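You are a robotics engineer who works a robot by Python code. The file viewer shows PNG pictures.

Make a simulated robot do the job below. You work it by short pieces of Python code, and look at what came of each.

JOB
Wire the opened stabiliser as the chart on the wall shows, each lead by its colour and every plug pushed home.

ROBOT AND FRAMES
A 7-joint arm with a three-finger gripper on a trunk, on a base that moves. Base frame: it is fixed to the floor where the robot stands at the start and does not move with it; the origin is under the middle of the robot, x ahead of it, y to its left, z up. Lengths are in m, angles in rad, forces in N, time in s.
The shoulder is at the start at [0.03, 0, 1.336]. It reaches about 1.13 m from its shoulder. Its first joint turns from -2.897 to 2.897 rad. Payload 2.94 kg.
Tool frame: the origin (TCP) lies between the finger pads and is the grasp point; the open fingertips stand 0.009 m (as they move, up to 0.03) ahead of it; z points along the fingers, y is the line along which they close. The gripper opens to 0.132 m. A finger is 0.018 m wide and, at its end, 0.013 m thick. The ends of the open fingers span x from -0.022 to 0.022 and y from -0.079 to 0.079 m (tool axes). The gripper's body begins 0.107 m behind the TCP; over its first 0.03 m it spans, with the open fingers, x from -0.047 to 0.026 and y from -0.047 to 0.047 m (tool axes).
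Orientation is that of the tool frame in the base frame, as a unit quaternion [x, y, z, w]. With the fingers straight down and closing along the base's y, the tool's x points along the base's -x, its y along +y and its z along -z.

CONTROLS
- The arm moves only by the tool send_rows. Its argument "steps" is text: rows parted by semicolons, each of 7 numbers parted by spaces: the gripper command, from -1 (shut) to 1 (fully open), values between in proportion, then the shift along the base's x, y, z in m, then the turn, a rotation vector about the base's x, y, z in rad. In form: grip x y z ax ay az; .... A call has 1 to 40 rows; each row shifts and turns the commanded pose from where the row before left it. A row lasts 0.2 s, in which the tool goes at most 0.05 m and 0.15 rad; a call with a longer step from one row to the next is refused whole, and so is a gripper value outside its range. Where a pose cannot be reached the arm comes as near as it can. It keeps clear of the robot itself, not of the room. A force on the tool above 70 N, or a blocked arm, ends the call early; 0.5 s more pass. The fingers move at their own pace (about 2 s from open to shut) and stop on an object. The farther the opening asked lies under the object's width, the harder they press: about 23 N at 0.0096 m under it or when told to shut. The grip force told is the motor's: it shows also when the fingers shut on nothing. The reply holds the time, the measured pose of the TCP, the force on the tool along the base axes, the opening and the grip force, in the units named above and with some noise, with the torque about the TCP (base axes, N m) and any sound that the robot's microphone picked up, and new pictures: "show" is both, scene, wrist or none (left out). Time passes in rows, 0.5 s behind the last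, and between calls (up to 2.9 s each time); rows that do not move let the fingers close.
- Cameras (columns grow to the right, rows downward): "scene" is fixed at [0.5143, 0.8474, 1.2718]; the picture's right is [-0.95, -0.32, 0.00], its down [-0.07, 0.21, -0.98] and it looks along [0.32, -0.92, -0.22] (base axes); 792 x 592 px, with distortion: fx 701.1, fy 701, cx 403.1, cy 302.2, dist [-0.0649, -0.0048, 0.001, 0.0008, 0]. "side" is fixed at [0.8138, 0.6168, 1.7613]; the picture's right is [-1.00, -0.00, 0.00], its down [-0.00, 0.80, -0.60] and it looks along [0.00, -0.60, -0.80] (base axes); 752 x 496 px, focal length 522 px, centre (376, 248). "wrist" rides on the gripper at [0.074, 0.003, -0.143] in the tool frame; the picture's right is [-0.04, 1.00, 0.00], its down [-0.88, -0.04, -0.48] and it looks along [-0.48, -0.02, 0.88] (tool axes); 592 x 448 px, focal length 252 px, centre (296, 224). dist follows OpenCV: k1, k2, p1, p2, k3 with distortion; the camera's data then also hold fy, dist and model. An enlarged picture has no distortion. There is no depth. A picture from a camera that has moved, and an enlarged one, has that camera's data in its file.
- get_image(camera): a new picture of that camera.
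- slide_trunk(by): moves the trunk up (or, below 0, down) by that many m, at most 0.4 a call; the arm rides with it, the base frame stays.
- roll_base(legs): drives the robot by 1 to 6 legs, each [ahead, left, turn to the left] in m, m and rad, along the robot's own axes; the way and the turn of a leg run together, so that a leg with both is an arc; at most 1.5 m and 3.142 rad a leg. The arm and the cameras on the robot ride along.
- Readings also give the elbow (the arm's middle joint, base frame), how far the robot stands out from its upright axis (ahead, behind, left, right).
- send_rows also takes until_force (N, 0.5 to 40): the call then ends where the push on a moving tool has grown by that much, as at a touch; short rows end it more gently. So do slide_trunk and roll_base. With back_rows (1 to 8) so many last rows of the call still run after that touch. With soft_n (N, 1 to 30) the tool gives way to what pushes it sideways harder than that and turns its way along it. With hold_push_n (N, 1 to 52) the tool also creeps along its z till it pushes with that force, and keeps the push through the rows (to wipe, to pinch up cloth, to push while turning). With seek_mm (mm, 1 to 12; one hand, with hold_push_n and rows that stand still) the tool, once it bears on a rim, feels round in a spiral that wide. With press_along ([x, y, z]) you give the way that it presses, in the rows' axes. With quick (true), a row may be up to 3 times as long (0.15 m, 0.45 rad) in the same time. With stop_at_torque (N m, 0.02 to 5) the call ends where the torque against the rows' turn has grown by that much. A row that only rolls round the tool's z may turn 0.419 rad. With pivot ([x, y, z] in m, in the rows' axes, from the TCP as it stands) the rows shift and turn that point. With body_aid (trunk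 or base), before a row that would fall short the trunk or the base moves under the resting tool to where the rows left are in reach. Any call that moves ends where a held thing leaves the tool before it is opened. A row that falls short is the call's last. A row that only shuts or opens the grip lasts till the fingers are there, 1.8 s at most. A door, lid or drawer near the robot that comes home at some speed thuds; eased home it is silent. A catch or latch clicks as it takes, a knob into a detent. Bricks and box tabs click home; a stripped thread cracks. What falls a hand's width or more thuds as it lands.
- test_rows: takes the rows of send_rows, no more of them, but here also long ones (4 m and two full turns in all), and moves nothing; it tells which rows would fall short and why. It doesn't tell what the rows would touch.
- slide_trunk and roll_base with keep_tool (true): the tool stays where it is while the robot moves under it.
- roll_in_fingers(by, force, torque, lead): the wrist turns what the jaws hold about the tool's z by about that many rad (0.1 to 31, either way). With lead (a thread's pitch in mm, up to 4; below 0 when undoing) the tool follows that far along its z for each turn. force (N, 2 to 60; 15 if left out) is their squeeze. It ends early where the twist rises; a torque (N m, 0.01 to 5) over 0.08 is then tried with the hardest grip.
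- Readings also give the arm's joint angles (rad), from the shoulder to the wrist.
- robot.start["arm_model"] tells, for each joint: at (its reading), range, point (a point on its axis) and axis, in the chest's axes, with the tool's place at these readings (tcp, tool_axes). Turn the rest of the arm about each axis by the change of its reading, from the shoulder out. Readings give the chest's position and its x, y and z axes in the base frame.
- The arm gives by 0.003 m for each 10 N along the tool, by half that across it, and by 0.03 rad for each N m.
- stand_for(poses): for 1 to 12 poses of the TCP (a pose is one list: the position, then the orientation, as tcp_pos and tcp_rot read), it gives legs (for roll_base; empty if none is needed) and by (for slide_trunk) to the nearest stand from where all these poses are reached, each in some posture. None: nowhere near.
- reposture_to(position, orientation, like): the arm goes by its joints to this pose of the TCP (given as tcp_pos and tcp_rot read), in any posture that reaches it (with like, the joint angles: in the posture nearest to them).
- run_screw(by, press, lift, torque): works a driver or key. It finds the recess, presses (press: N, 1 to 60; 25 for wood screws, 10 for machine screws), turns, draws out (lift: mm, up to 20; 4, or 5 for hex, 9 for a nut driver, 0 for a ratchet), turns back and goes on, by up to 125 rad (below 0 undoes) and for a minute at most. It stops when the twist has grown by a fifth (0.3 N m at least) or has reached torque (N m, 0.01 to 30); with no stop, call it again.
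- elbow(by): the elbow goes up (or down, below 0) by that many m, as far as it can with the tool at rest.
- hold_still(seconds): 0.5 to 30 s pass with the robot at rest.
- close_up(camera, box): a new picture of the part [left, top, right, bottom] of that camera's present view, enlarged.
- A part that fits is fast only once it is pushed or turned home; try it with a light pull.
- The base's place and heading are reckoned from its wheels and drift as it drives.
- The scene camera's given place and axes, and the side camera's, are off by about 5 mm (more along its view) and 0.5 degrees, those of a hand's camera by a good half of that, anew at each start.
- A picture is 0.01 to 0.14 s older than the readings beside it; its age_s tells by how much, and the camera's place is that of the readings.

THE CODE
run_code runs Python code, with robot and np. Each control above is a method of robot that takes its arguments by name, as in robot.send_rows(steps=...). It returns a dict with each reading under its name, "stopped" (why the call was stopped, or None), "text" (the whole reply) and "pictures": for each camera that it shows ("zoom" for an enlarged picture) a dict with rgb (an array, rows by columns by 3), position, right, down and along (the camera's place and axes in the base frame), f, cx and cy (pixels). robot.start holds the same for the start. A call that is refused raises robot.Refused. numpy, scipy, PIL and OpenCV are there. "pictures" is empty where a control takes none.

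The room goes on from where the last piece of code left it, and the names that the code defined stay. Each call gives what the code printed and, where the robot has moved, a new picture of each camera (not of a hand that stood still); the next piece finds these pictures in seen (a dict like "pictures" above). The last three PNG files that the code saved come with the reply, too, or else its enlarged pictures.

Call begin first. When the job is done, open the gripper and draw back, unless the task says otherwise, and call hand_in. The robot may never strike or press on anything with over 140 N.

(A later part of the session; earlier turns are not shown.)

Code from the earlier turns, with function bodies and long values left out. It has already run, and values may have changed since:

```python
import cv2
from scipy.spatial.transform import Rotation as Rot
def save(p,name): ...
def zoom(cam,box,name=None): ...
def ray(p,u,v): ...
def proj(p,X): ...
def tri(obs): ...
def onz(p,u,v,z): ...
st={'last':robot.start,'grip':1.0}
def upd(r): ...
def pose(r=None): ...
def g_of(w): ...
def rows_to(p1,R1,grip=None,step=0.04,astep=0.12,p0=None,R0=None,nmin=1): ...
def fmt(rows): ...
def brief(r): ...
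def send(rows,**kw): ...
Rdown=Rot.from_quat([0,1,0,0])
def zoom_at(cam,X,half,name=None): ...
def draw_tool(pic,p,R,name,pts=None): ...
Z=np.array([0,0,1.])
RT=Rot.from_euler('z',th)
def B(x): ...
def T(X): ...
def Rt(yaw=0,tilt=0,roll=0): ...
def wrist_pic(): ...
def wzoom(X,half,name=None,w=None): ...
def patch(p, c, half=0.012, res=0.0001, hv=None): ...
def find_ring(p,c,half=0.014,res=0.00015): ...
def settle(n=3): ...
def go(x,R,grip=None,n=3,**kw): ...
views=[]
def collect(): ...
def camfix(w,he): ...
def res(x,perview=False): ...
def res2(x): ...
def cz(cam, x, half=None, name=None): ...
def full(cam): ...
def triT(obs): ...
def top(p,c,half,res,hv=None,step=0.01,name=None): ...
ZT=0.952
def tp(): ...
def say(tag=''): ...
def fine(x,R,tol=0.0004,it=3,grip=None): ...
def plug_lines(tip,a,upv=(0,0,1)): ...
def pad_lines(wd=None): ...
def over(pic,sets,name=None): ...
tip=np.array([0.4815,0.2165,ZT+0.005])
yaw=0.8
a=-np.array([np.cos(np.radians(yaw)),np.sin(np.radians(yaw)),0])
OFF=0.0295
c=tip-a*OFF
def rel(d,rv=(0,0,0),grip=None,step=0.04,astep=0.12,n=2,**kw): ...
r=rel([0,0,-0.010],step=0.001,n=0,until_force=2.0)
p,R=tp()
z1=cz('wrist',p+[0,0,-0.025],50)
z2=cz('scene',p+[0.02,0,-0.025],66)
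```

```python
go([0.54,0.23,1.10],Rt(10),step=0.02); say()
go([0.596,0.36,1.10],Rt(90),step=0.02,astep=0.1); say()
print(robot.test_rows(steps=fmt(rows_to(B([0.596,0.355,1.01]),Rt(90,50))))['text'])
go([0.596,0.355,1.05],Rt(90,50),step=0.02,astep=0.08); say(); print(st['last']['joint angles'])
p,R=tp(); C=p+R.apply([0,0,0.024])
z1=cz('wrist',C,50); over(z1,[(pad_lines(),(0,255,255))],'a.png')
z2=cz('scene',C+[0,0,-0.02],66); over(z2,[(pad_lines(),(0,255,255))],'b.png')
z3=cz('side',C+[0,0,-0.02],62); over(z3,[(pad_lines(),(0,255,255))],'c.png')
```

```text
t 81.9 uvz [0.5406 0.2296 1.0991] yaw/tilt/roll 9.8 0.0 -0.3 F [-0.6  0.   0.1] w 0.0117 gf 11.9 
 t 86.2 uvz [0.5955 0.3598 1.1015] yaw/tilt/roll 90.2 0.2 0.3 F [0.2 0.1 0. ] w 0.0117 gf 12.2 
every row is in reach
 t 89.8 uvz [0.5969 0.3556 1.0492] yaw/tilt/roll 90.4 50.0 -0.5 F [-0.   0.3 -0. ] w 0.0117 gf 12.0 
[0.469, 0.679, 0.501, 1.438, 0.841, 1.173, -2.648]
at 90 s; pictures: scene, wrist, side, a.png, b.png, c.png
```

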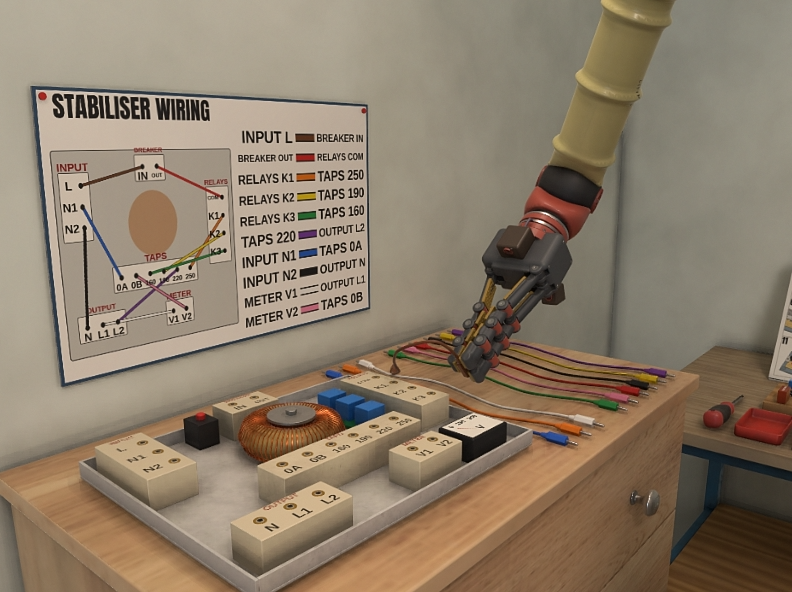

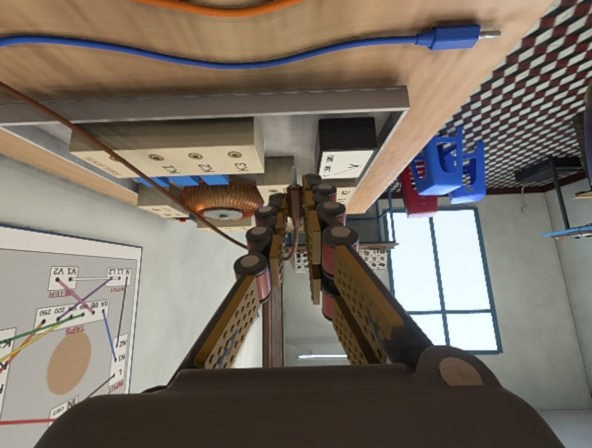

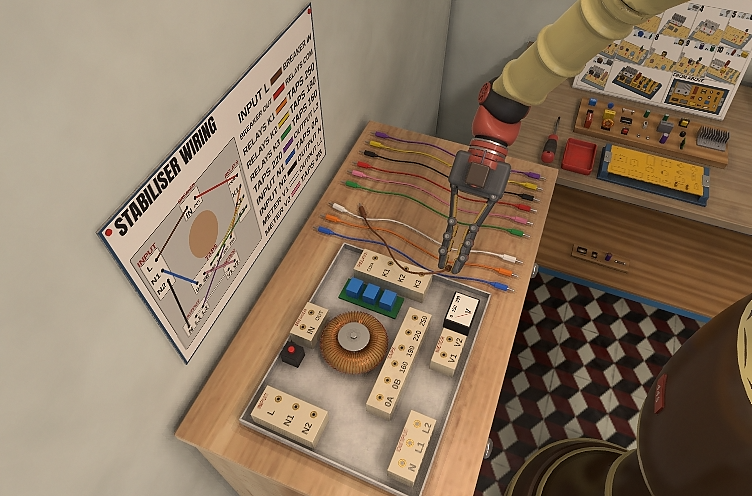

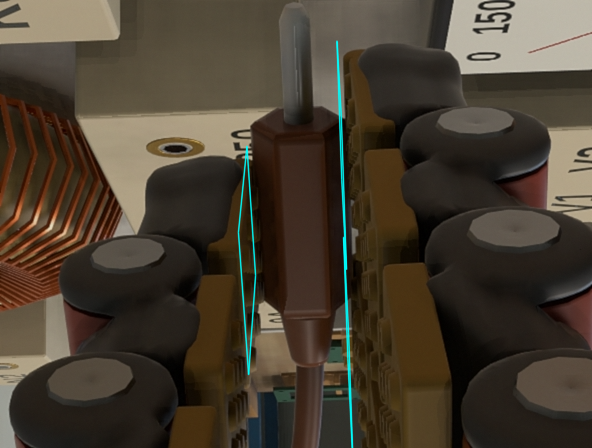

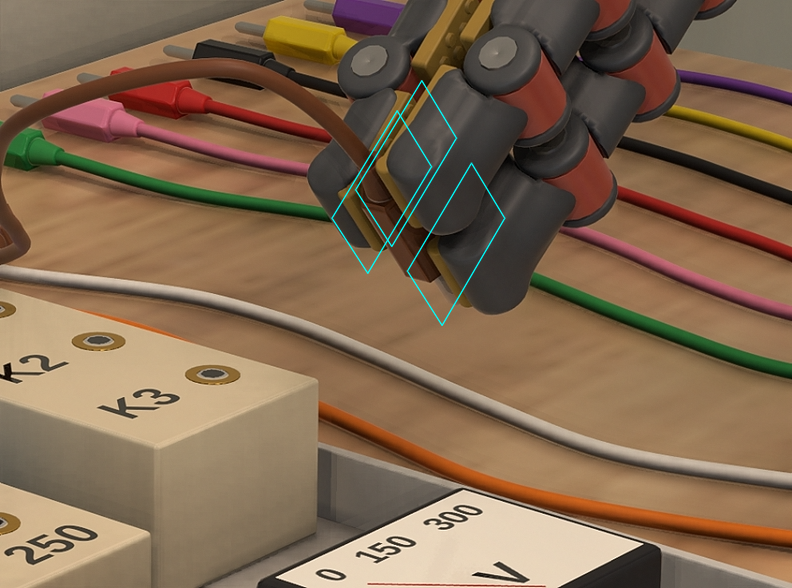

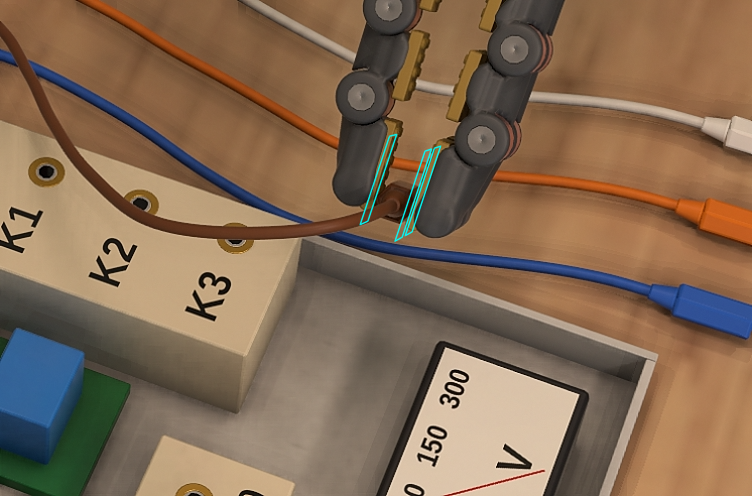

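```python
RIM=[[np.array([0.5154,0.3514,0.975]),np.array([0.624,0.3507,0.975])],[np.array([0.518,0.3539,0.975]),np.array([0.624,0.3532,0.975])]]
def tool_plug(tipt,at):
    p,R=tp(); return plug_lines(p+R.apply(tipt),R.apply(at),R.apply([0,1,0]))
def tip_from_wrist(z,u,v,zt):
    p,R=pose(); o,d=ray(z,u,v); o=R.inv().apply(o-p); d=R.inv().apply(d)
    return o+d*(zt-o[2])/d[2]
print(tip_from_wrist(z1,294,2,0.0235),tip_from_wrist(z1,307,363,0.0235))
tipt=np.array([0.029,0.0,0.0235])
R=Rt(90,50); Rl=RT.inv()*R
goal=np.array([0.596,0.362,0.987])
go(goal-Rl.apply(tipt),R,step=0.01,n=4); say()
p,R=tp(); C=p+R.apply([0.02,0,0.024])
sets=lambda:[(pad_lines(),(0,255,255)),(RIM,(255,0,255)),(tool_plug(tipt,[1,0,0]),(0,255,0))]
z1=cz('wrist',C,60); over(z1,sets(),'a.png')
z2=cz('scene',C,50); over(z2,sets(),'b.png')
z3=cz('side',C,40); over(z3,sets(),'c.png')
```

```text
[0.0288 0.0011 0.0235] [-0.0188  0.0005  0.0235]
 t 91.2 uvz [0.5954 0.3638 1.0226] yaw/tilt/roll 89.4 49.7 0.4 F [-0.1 -0.2 -0.2] w 0.0117 gf 12.3
at 91 s; pictures: scene, wrist, side, a.png, b.png, c.png
```

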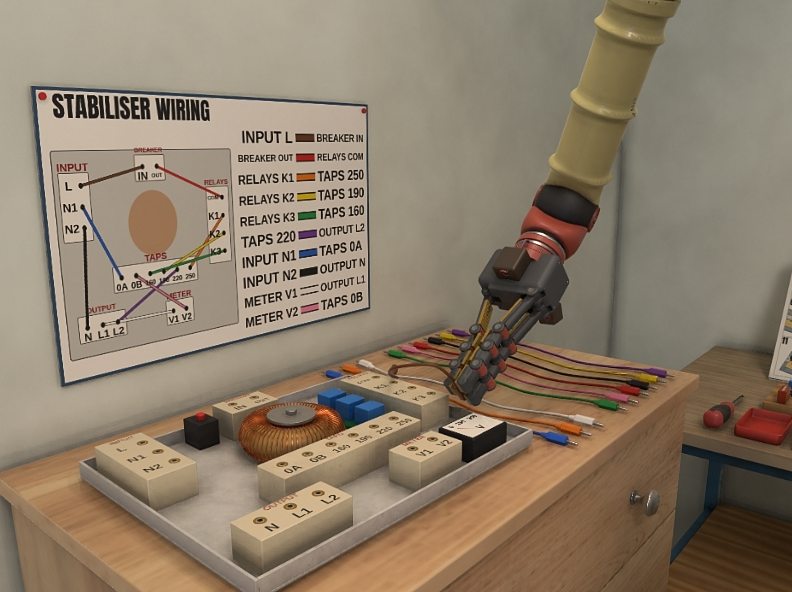

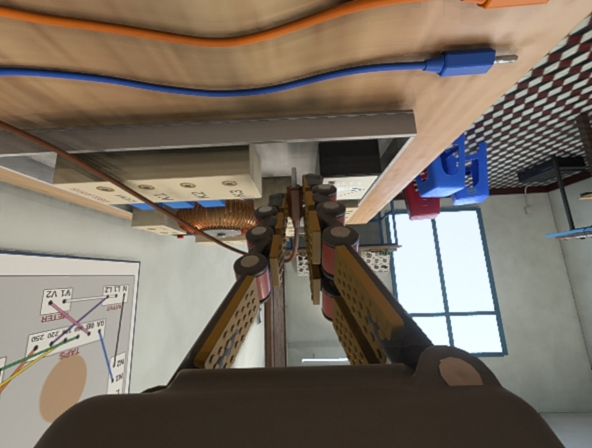

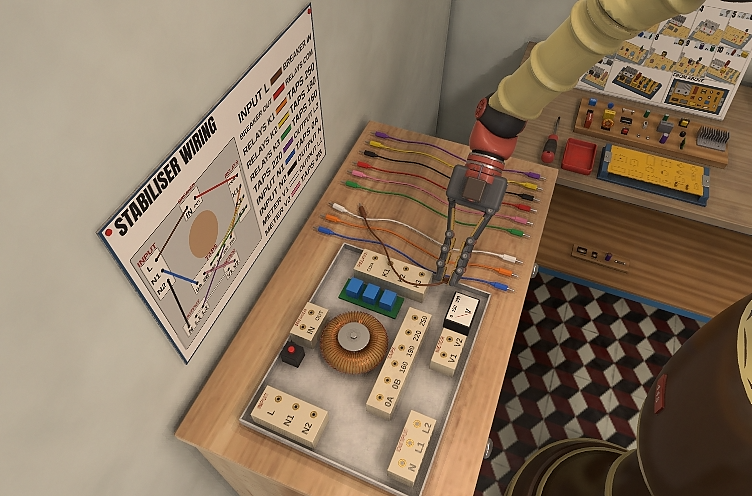

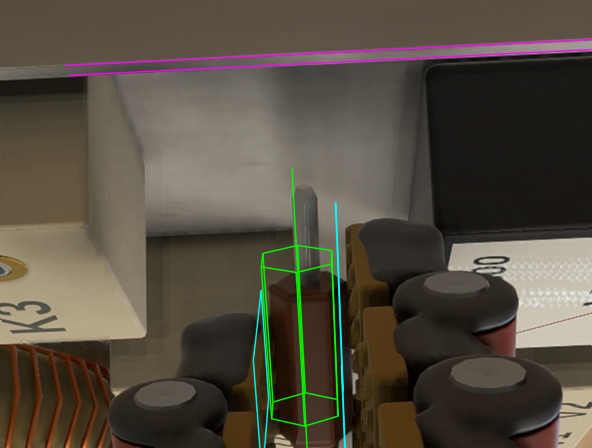

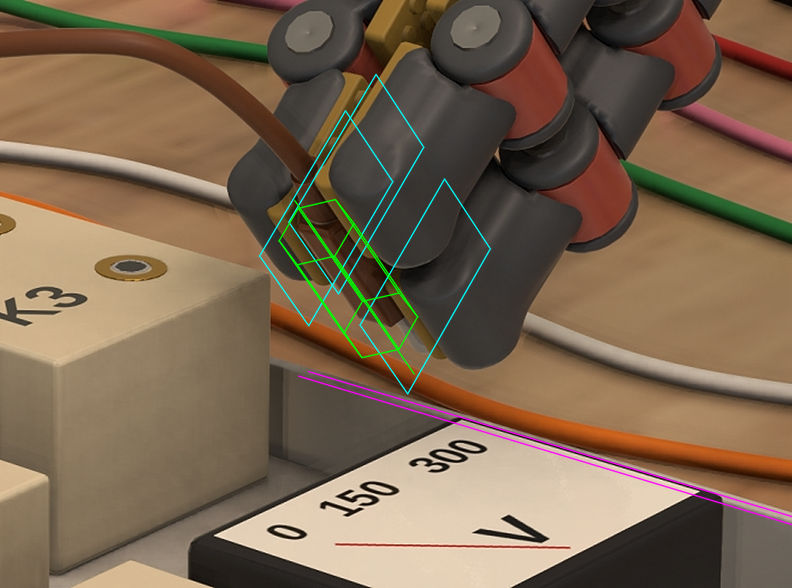

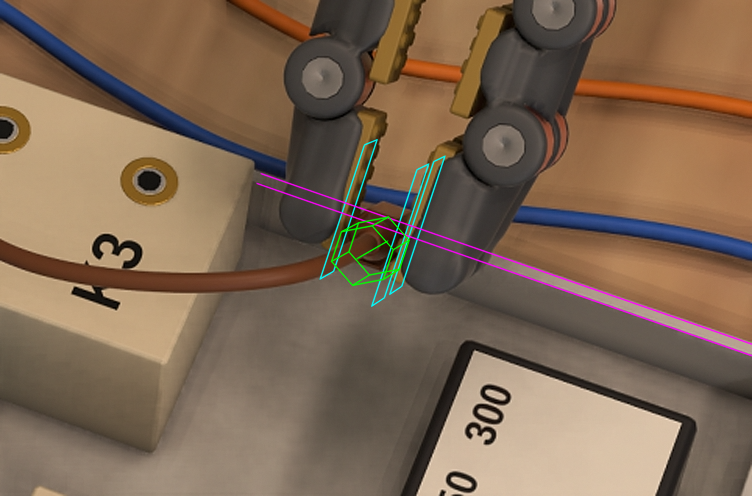

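```python
def rest(t=0.5): return upd(robot.hold_still(seconds=t))
print(T(z1['position']))
for i in range(3):
    rest(); say(); print(st['last']['joint angles'],st['last']['chest position'])
# nominal camera mount in the tool frame
Ms=[];ps=[]
for vw in views:
    M=np.stack([vw['w']['right'],vw['w']['down'],vw['w']['along']],1); Ms.append(Rot.from_matrix(vw['R'].inv().as_matrix()@M)); ps.append(vw['R'].inv().apply(vw['w']['position']-vw['p']))
print(np.array(ps).std(0),np.array(ps).mean(0))
RC=Rot.concatenate(Ms).mean(); PC=np.mean(ps,0)
def tool_from_pic(w):
    M=Rot.from_matrix(np.stack([w['right'],w['down'],w['along']],1)); R=M*RC.inv(); return np.array(w['position'])-R.apply(PC),R
w=wrist_pic(); print(T(tool_from_pic(w)[0]))
z1=cz('wrist',C,60); over(z1,sets(),'a.png')
z2=cz('scene',C,50); over(z2,sets(),'b.png')
```

```text
[0.5891 0.2034 1.06  ]
 t 91.7 uvz [0.5953 0.3638 1.0227] yaw/tilt/roll 89.4 49.7 0.4 F [-0.1 -0.1 -0.2] w 0.0117 gf 12.0 
[0.459, 0.71, 0.518, 1.424, 0.859, 1.141, -2.662] [0.1871, 0.3795, 1.3416]
 t 92.2 uvz [0.5953 0.3638 1.0227] yaw/tilt/roll 89.4 49.7 0.4 F [-0.  -0.   0.3] w 0.0117 gf 11.8 
[0.459, 0.71, 0.518, 1.424, 0.859, 1.141, -2.662] [0.1871, 0.3795, 1.3416]
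 t 92.7 uvz [0.5953 0.3638 1.0227] yaw/tilt/roll 89.4 49.7 0.4 F [ 0.  -0.1  0.4] w 0.0117 gf 12.2 
[0.459, 0.71, 0.518, 1.424, 0.859, 1.141, -2.662] [0.1871, 0.3795, 1.3416]
[0.0011 0.0008 0.0007] [ 0.074   0.0027 -0.1425]
[0.5933 0.3623 1.0256]
at 93 s; pictures: scene, wrist, side, a.png, b.png
```

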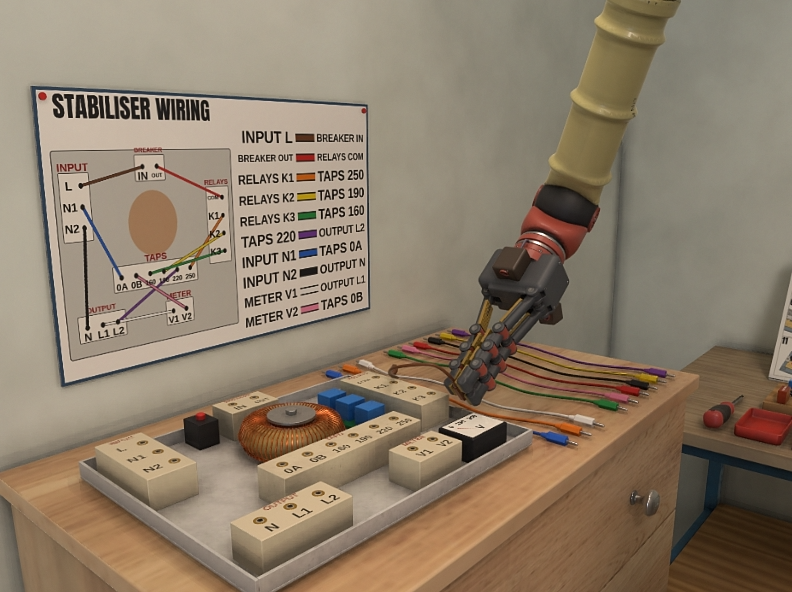

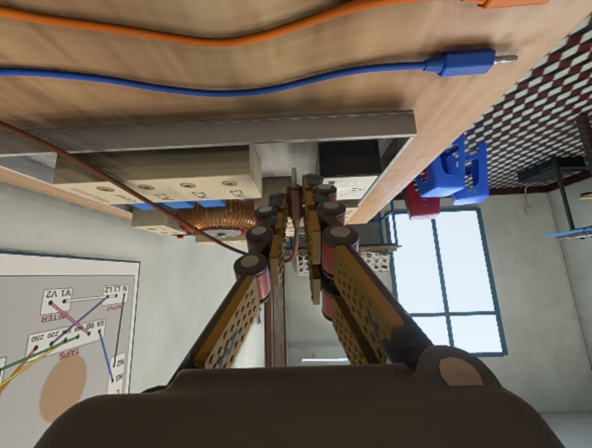

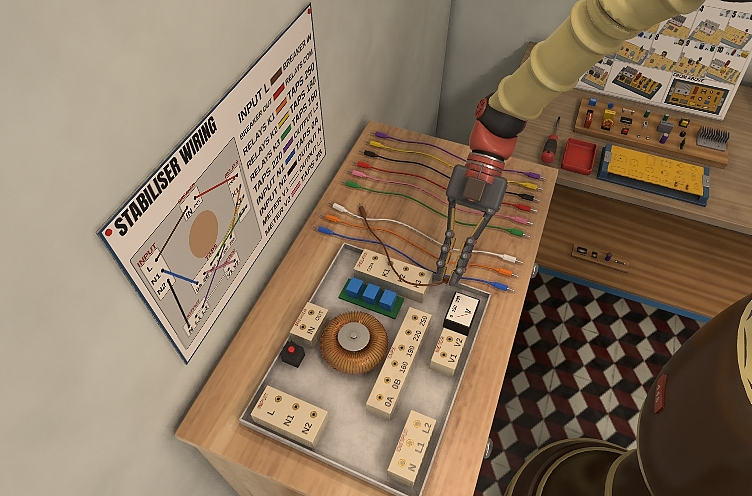

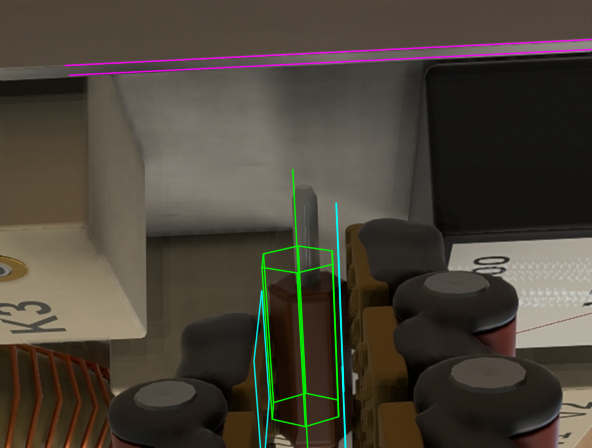

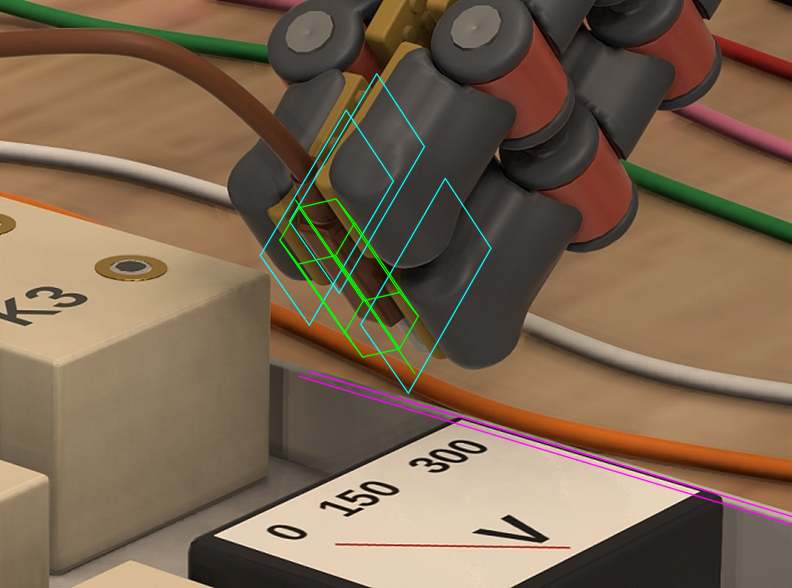

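```python
def true_pose():
    w=wrist_pic(); p,R=tool_from_pic(w); st['true']=(T(p),RT.inv()*R); st['w']=w; return st['true']
ZTIP=0.0295
def pad_lines(wd=None):
    p,R=st['true']; wd=st['last']['grip_width'] if wd is None else wd; L=[]
    for x0,x1,y in [(-0.009,0.009,-wd/2),(0.004,0.022,wd/2),(-0.022,-0.004,wd/2)]:
        L.append([p+R.apply(v) for v in [(x0,y,0.004),(x1,y,0.004),(x1,y,ZTIP),(x0,y,ZTIP),(x0,y,0.004)]])
    return L
def tool_plug(tipt,at):
    p,R=st['true']; return plug_lines(p+R.apply(tipt),R.apply(at),R.apply([0,1,0]) if abs(at[2])>0.5 else R.apply([0,0,1]))
def tip_from_wrist(z,u,v,zt):
    p,R=st['true']; o,d=ray(z,u,v); o=R.inv().apply(T(o)-p); d=R.inv().apply(T(d))
    return o+d*(zt-o[2])/d[2]
def eul(R):
    e=(R*Rdown.inv()).as_euler('ZYX',degrees=True); return np.array([e[0],-e[1],e[2]])
true_pose(); print(st['true'][0],eul(st['true'][1]))
for zt in [0.022,0.0235,0.025]: print(tip_from_wrist(z1,305,185,zt))
tipt=tip_from_wrist(z1,305,185,0.0245)
over(z1,sets(),'a.png'); over(z2,sets(),'b.png'); over(z3,sets(),'c.png')
```

```text
[0.5933 0.3623 1.0256] [89.2719 49.9113  0.2637]
[ 0.0292 -0.0002  0.022 ]
[ 0.0288 -0.0003  0.0235]
[ 0.0283 -0.0003  0.025 ]
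at 93 s; pictures: a.png, b.png, c.png
```

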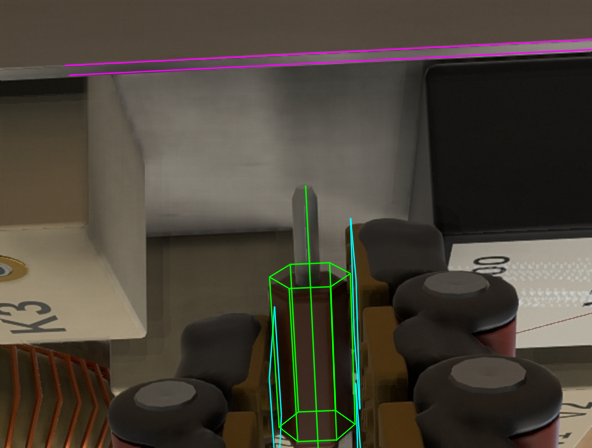

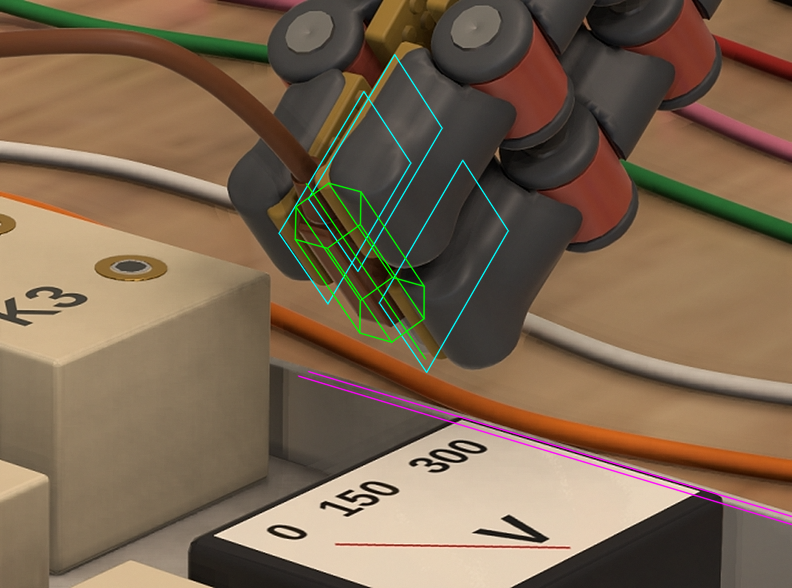

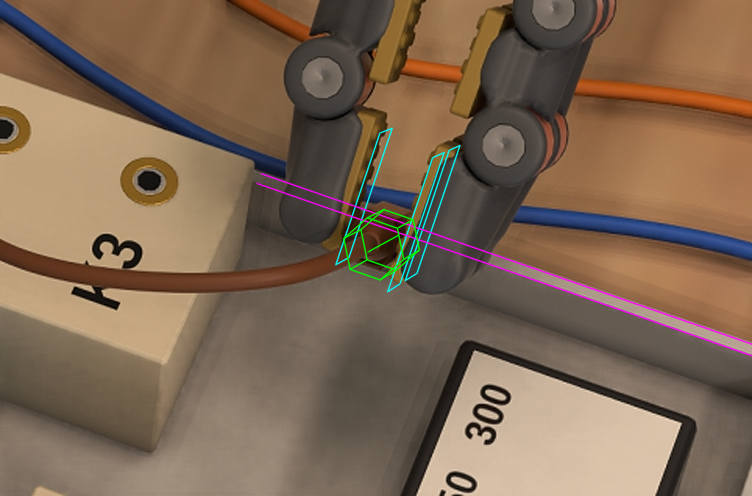

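```python
def servo(x,R,tol=0.0005,it=3,n=3,**kw):
    # x, R in the table frame; uses the camera-derived pose
    for i in range(it):
        p,Rc=true_pose(); d=np.asarray(x)-p; rv=(R*Rc.inv()).as_rotvec()
        if np.linalg.norm(d)<tol and np.linalg.norm(rv)<0.008: return
        r=rel(d,rv,n=n,**kw)
        if r['stopped']: print('servo stop',r['stopped']); break
    true_pose()
def Rl(yaw=0,tilt=0,roll=0): return RT.inv()*Rt(yaw,tilt,roll)
def path(poses,p0R0=None,n=2,**kw):
    p0,R0=p0R0 or st['true']; rows=[]
    for p,R in poses:
        rows.append([st['grip'],*B(p-p0),*B((R*R0.inv()).as_rotvec())]); p0,R0=p,R
    return send(rows+[[st['grip'],0,0,0,0,0,0]]*n,**kw)
STN={'rim':dict(e=np.array([0.597,0.3534,0.975]),yaw=90)}
PIV=np.array([0.001,0,0.0245])
def piv_pose(stn,L,beta,alpha,delta,gap=0.0):
    y=np.radians(stn['yaw']); h=np.array([np.cos(y),np.sin(y),0]); b=np.radians(beta)
    c=stn['e']+h*(0.0017+gap+L*np.cos(b))+Z*(L*np.sin(b)-delta)
    R=Rl(stn['yaw'],alpha); return c-R.apply(PIV),R
stn=STN['rim']; L=0.0255
servo(*piv_pose(stn,L,50,50,-0.006,0.003),step=0.005); 
servo(*piv_pose(stn,L,50,50,0.0032,0.002),step=0.003); say(); print(st['true'][0],piv_pose(stn,L,50,50,0.0032,0.002)[0])
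def look3(C=None,at=None,tipt_=None):
    p,R=true_pose(); C=p+R.apply([0.012,0,0.03]) if C is None else C
    zs=[cz('wrist',C,50),cz('scene',C,50),cz('side',C,40)]
    for z,n in zip(zs,'abc'): save(z,n+'.png')
    return zs
zs=look3(); over(zs[0],[(RIM,(255,0,255))],'a.png')
```

```text
t 98.9 uvz [0.5971 0.3572 1.007 ] yaw/tilt/roll 90.2 50.2 -0.2 F [-0.1  0.  -0.2] w 0.0117 gf 11.9 
[0.5973 0.357  1.0078] [0.597  0.3554 1.0078]
at 99 s; pictures: scene, wrist, side, b.png, c.png, a.png
```

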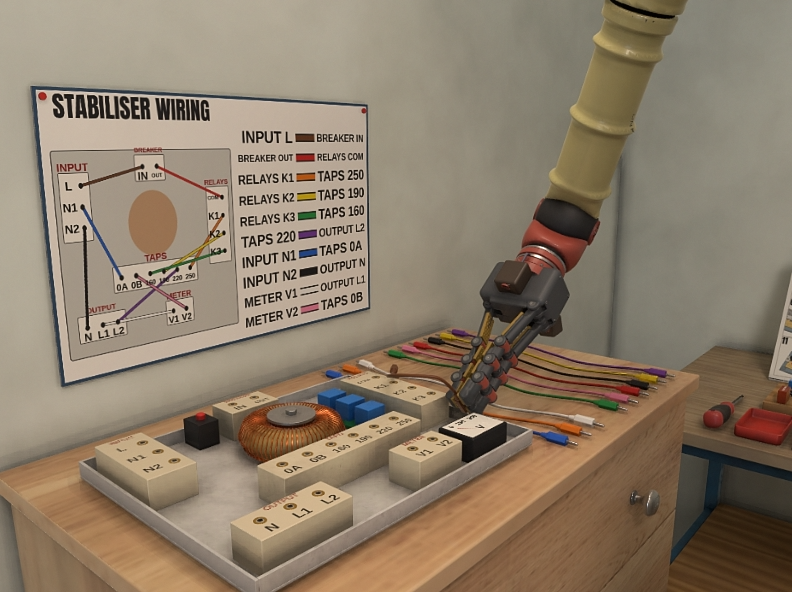

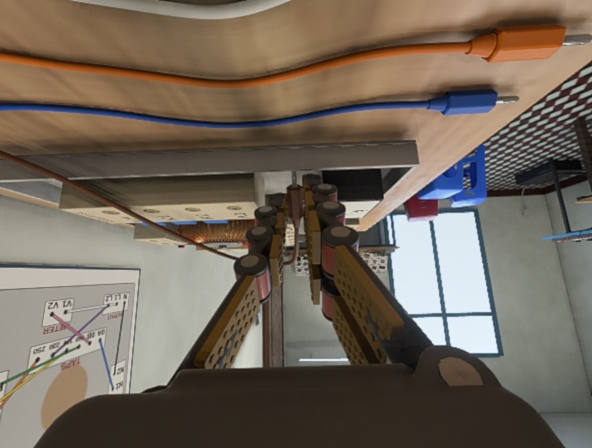

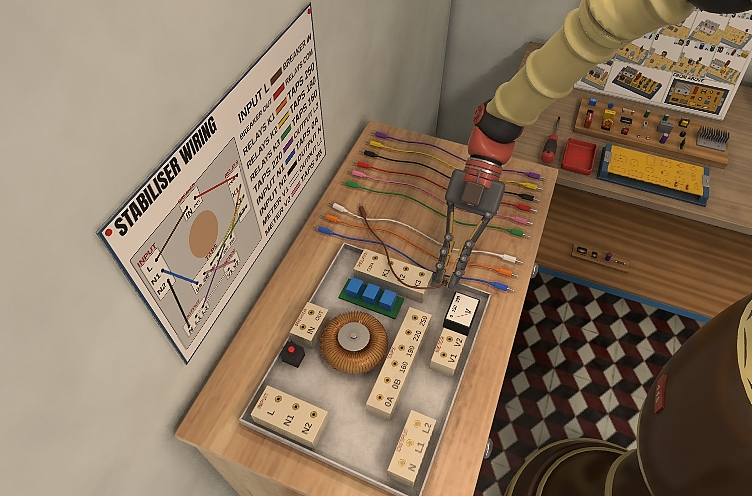

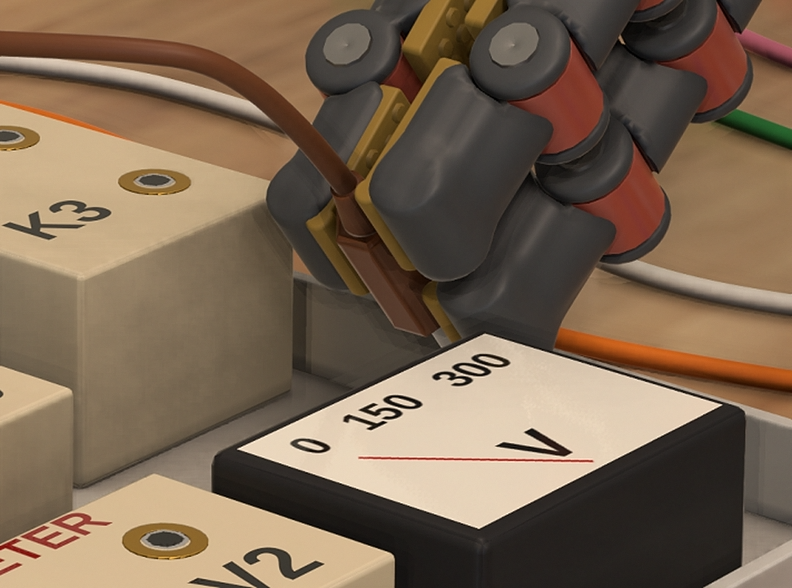

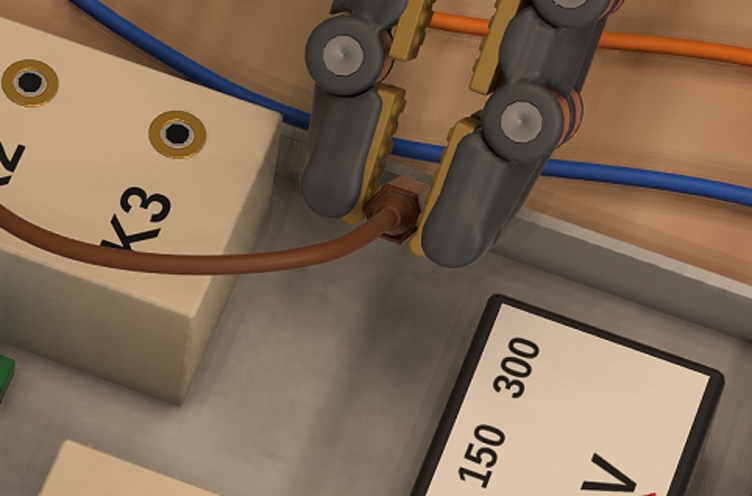

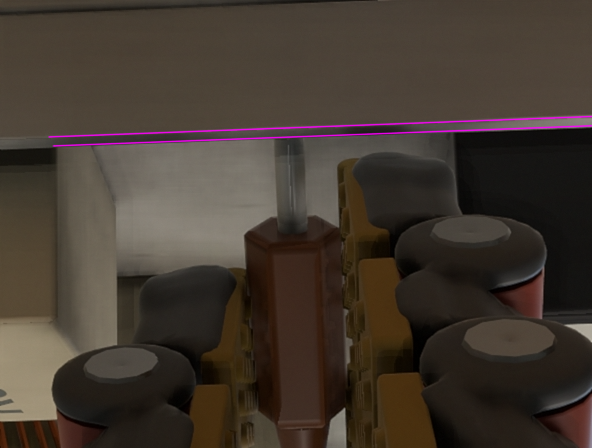

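```python
def seg(stn,L,a,b,n):
    return [piv_pose(stn,L,*(np.array(a)+(np.array(b)-np.array(a))*t)) for t in np.linspace(0,1,n+1)[1:]]
true_pose()
r=path(seg(stn,L,(50,50,0.0032,0.002),(50,50,0.0032,0),2)+seg(stn,L,(50,50,0.0032,0),(60,45,0.0035,0),5)); say()
true_pose(); print(st['true'][0]-piv_pose(stn,L,60,45,0.0035)[0])
r=path(seg(stn,L,(60,45,0.0035,0),(72,37,0.0045,0),6)); say()
zs=look3(); print(st['true'][0]-piv_pose(stn,L,72,37,0.0045)[0])
```

```text
t 100.9 uvz [0.5971 0.3538 1.0112] yaw/tilt/roll 90.0 45.2 -0.1 F [0.9 6.2 0.2] w 0.0117 gf 11.3 
[-0.0013  0.0011  0.0008]
 t 102.6 uvz [0.5993 0.35   1.0127] yaw/tilt/roll 89.7 36.8 0.3 F [-0.   3.2 -0.1] w 0.0097 gf 9.5 
[-0.0004  0.0011 -0.0011]
at 103 s; pictures: scene, wrist, side, a.png, b.png, c.png
```

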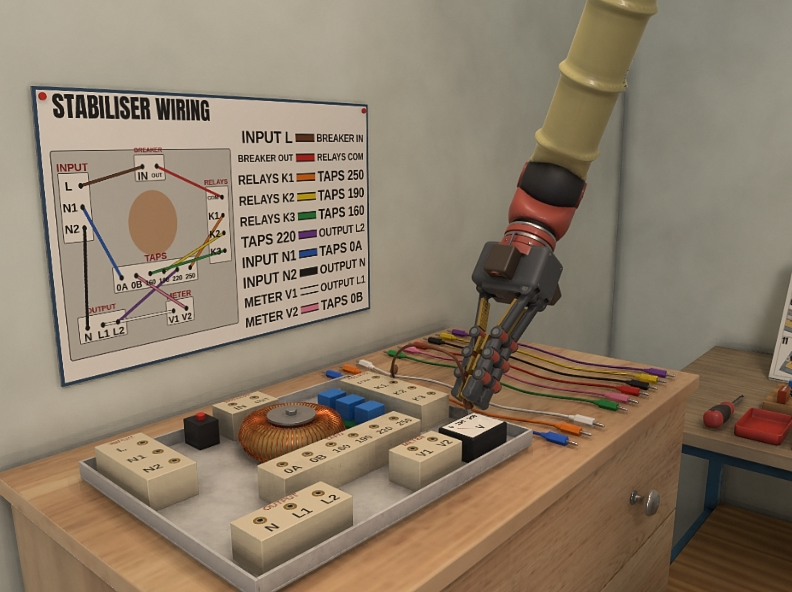

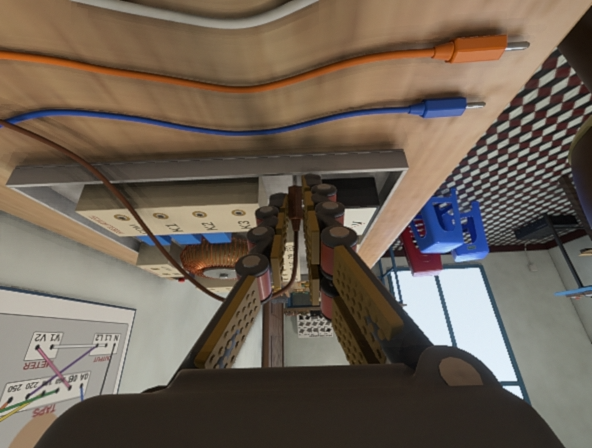

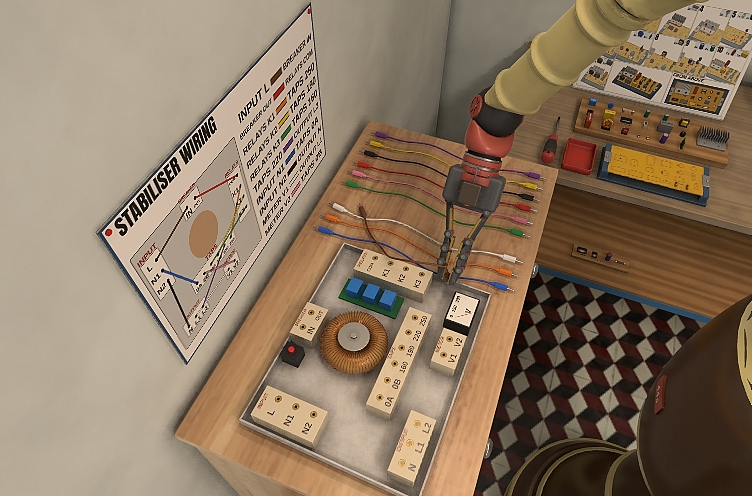

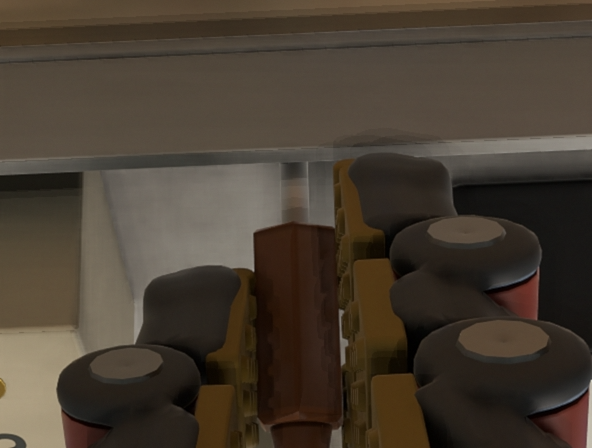

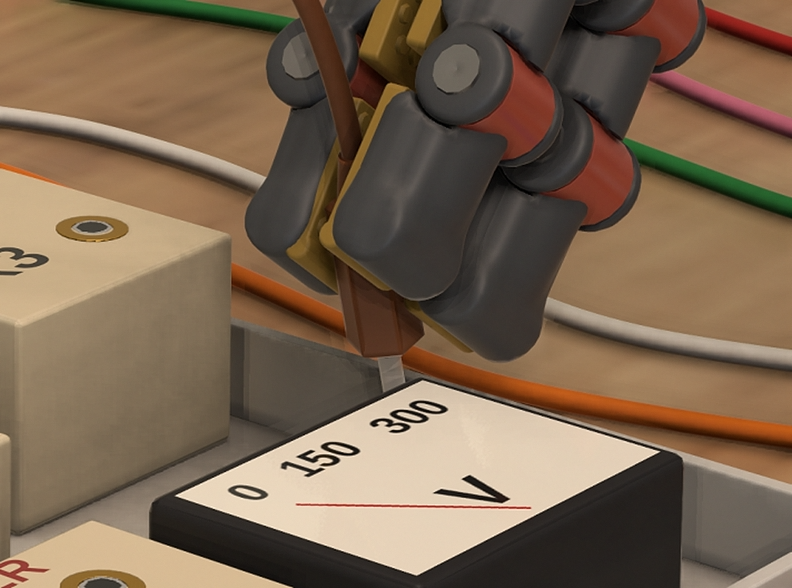

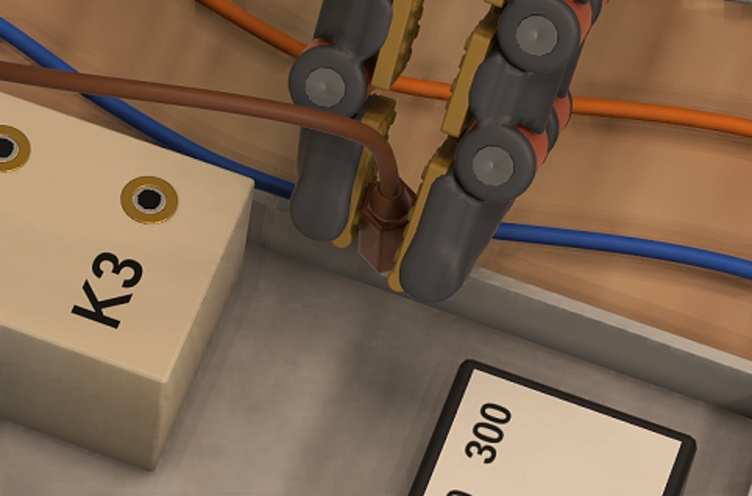

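```python
r=path(seg(stn,L,(72,37,0.0045,0),(86,22,0.0065,0),8)); say()
zs=look3(); print(st['true'][0]-piv_pose(stn,L,86,22,0.0065)[0])
```

```text
t 104.8 uvz [0.5988 0.3471 1.0171] yaw/tilt/roll 90.0 21.7 -0.4 F [-0.3  2.  -0.1] w 0.0097 gf 9.4 
[-0.0001 -0.0008  0.0002]
at 105 s; pictures: scene, wrist, side, a.png, b.png, c.png
```

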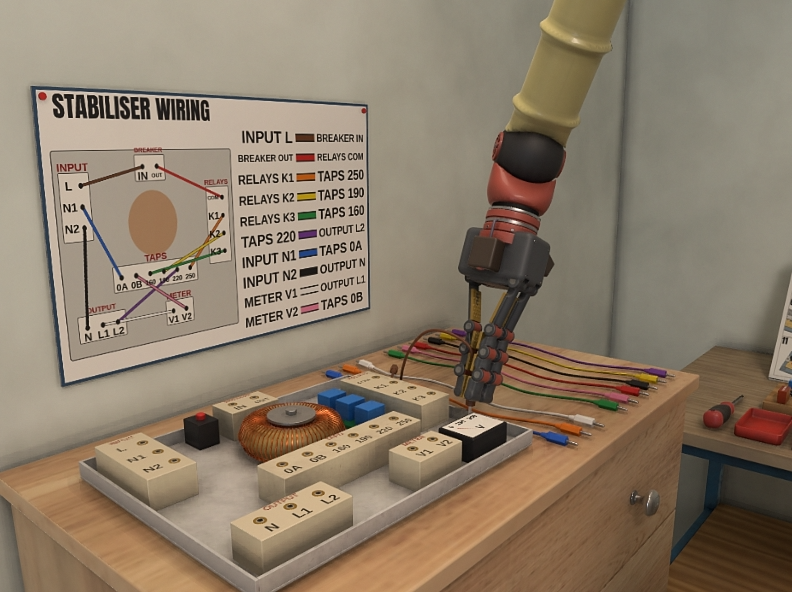

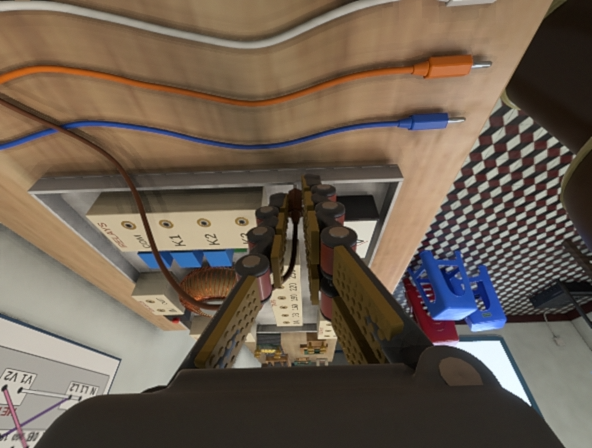

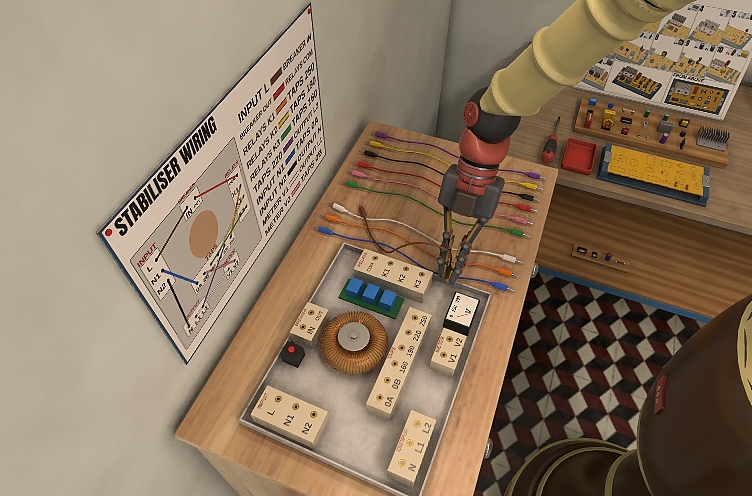

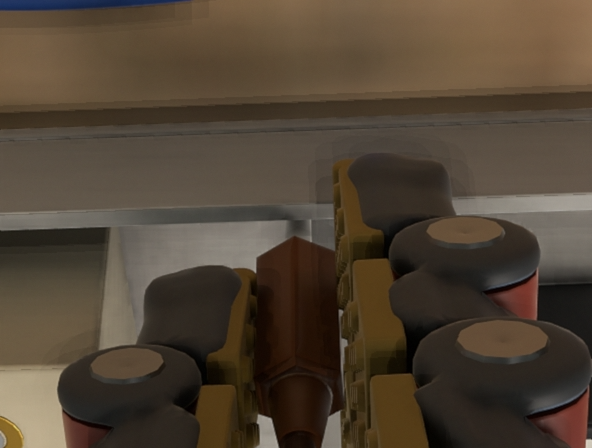

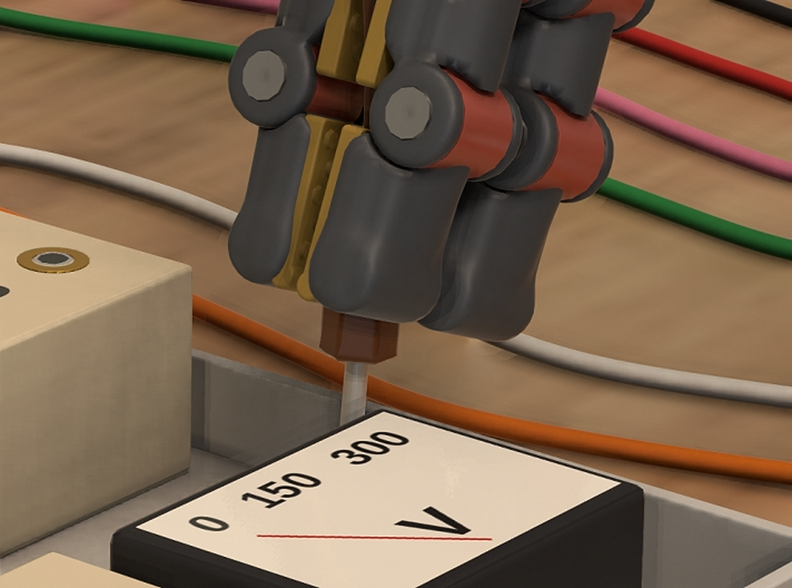

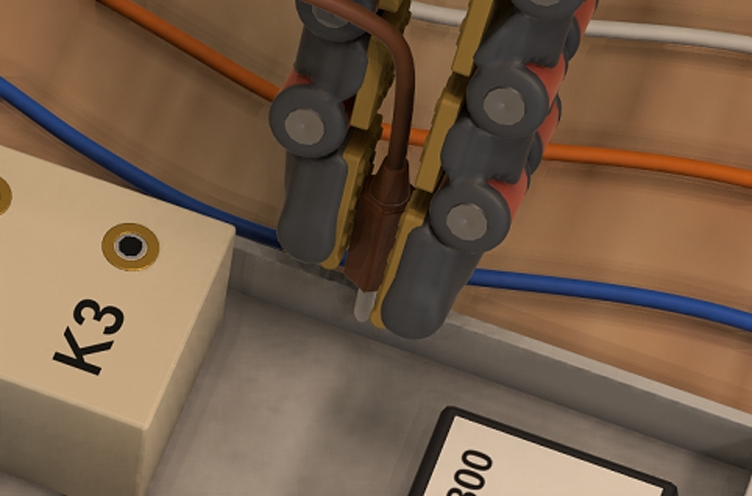

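```python
r=path(seg(stn,L,(86,22,0.0065,0),(90,8,0.0065,0.0005),6)); say()
true_pose(); print(st['true'][0]-piv_pose(stn,L,90,8,0.0065,0.0005)[0])
r=path(seg(stn,L,(90,8,0.0065,0.0005),(90,0,0.0065,0.001),4)); say()
zs=look3(); print(st['true'][0]-piv_pose(stn,L,90,0,0.0065,0.001)[0])
```

```text
t 106.5 uvz [0.5981 0.3532 1.0185] yaw/tilt/roll 90.2 7.7 0.2 F [0.  2.1 0.5] w 0.0097 gf 9.6 
[ 0.0012 -0.0015 -0.    ]
 t 108.3 uvz [0.5969 0.3578 1.0181] yaw/tilt/roll 90.2 0.1 -0.2 F [-0.   0.5  0.2] w 0.0097 gf 9.0 
[-0.0007  0.002  -0.0011]
at 108 s; pictures: scene, wrist, side, a.png, b.png, c.png
```

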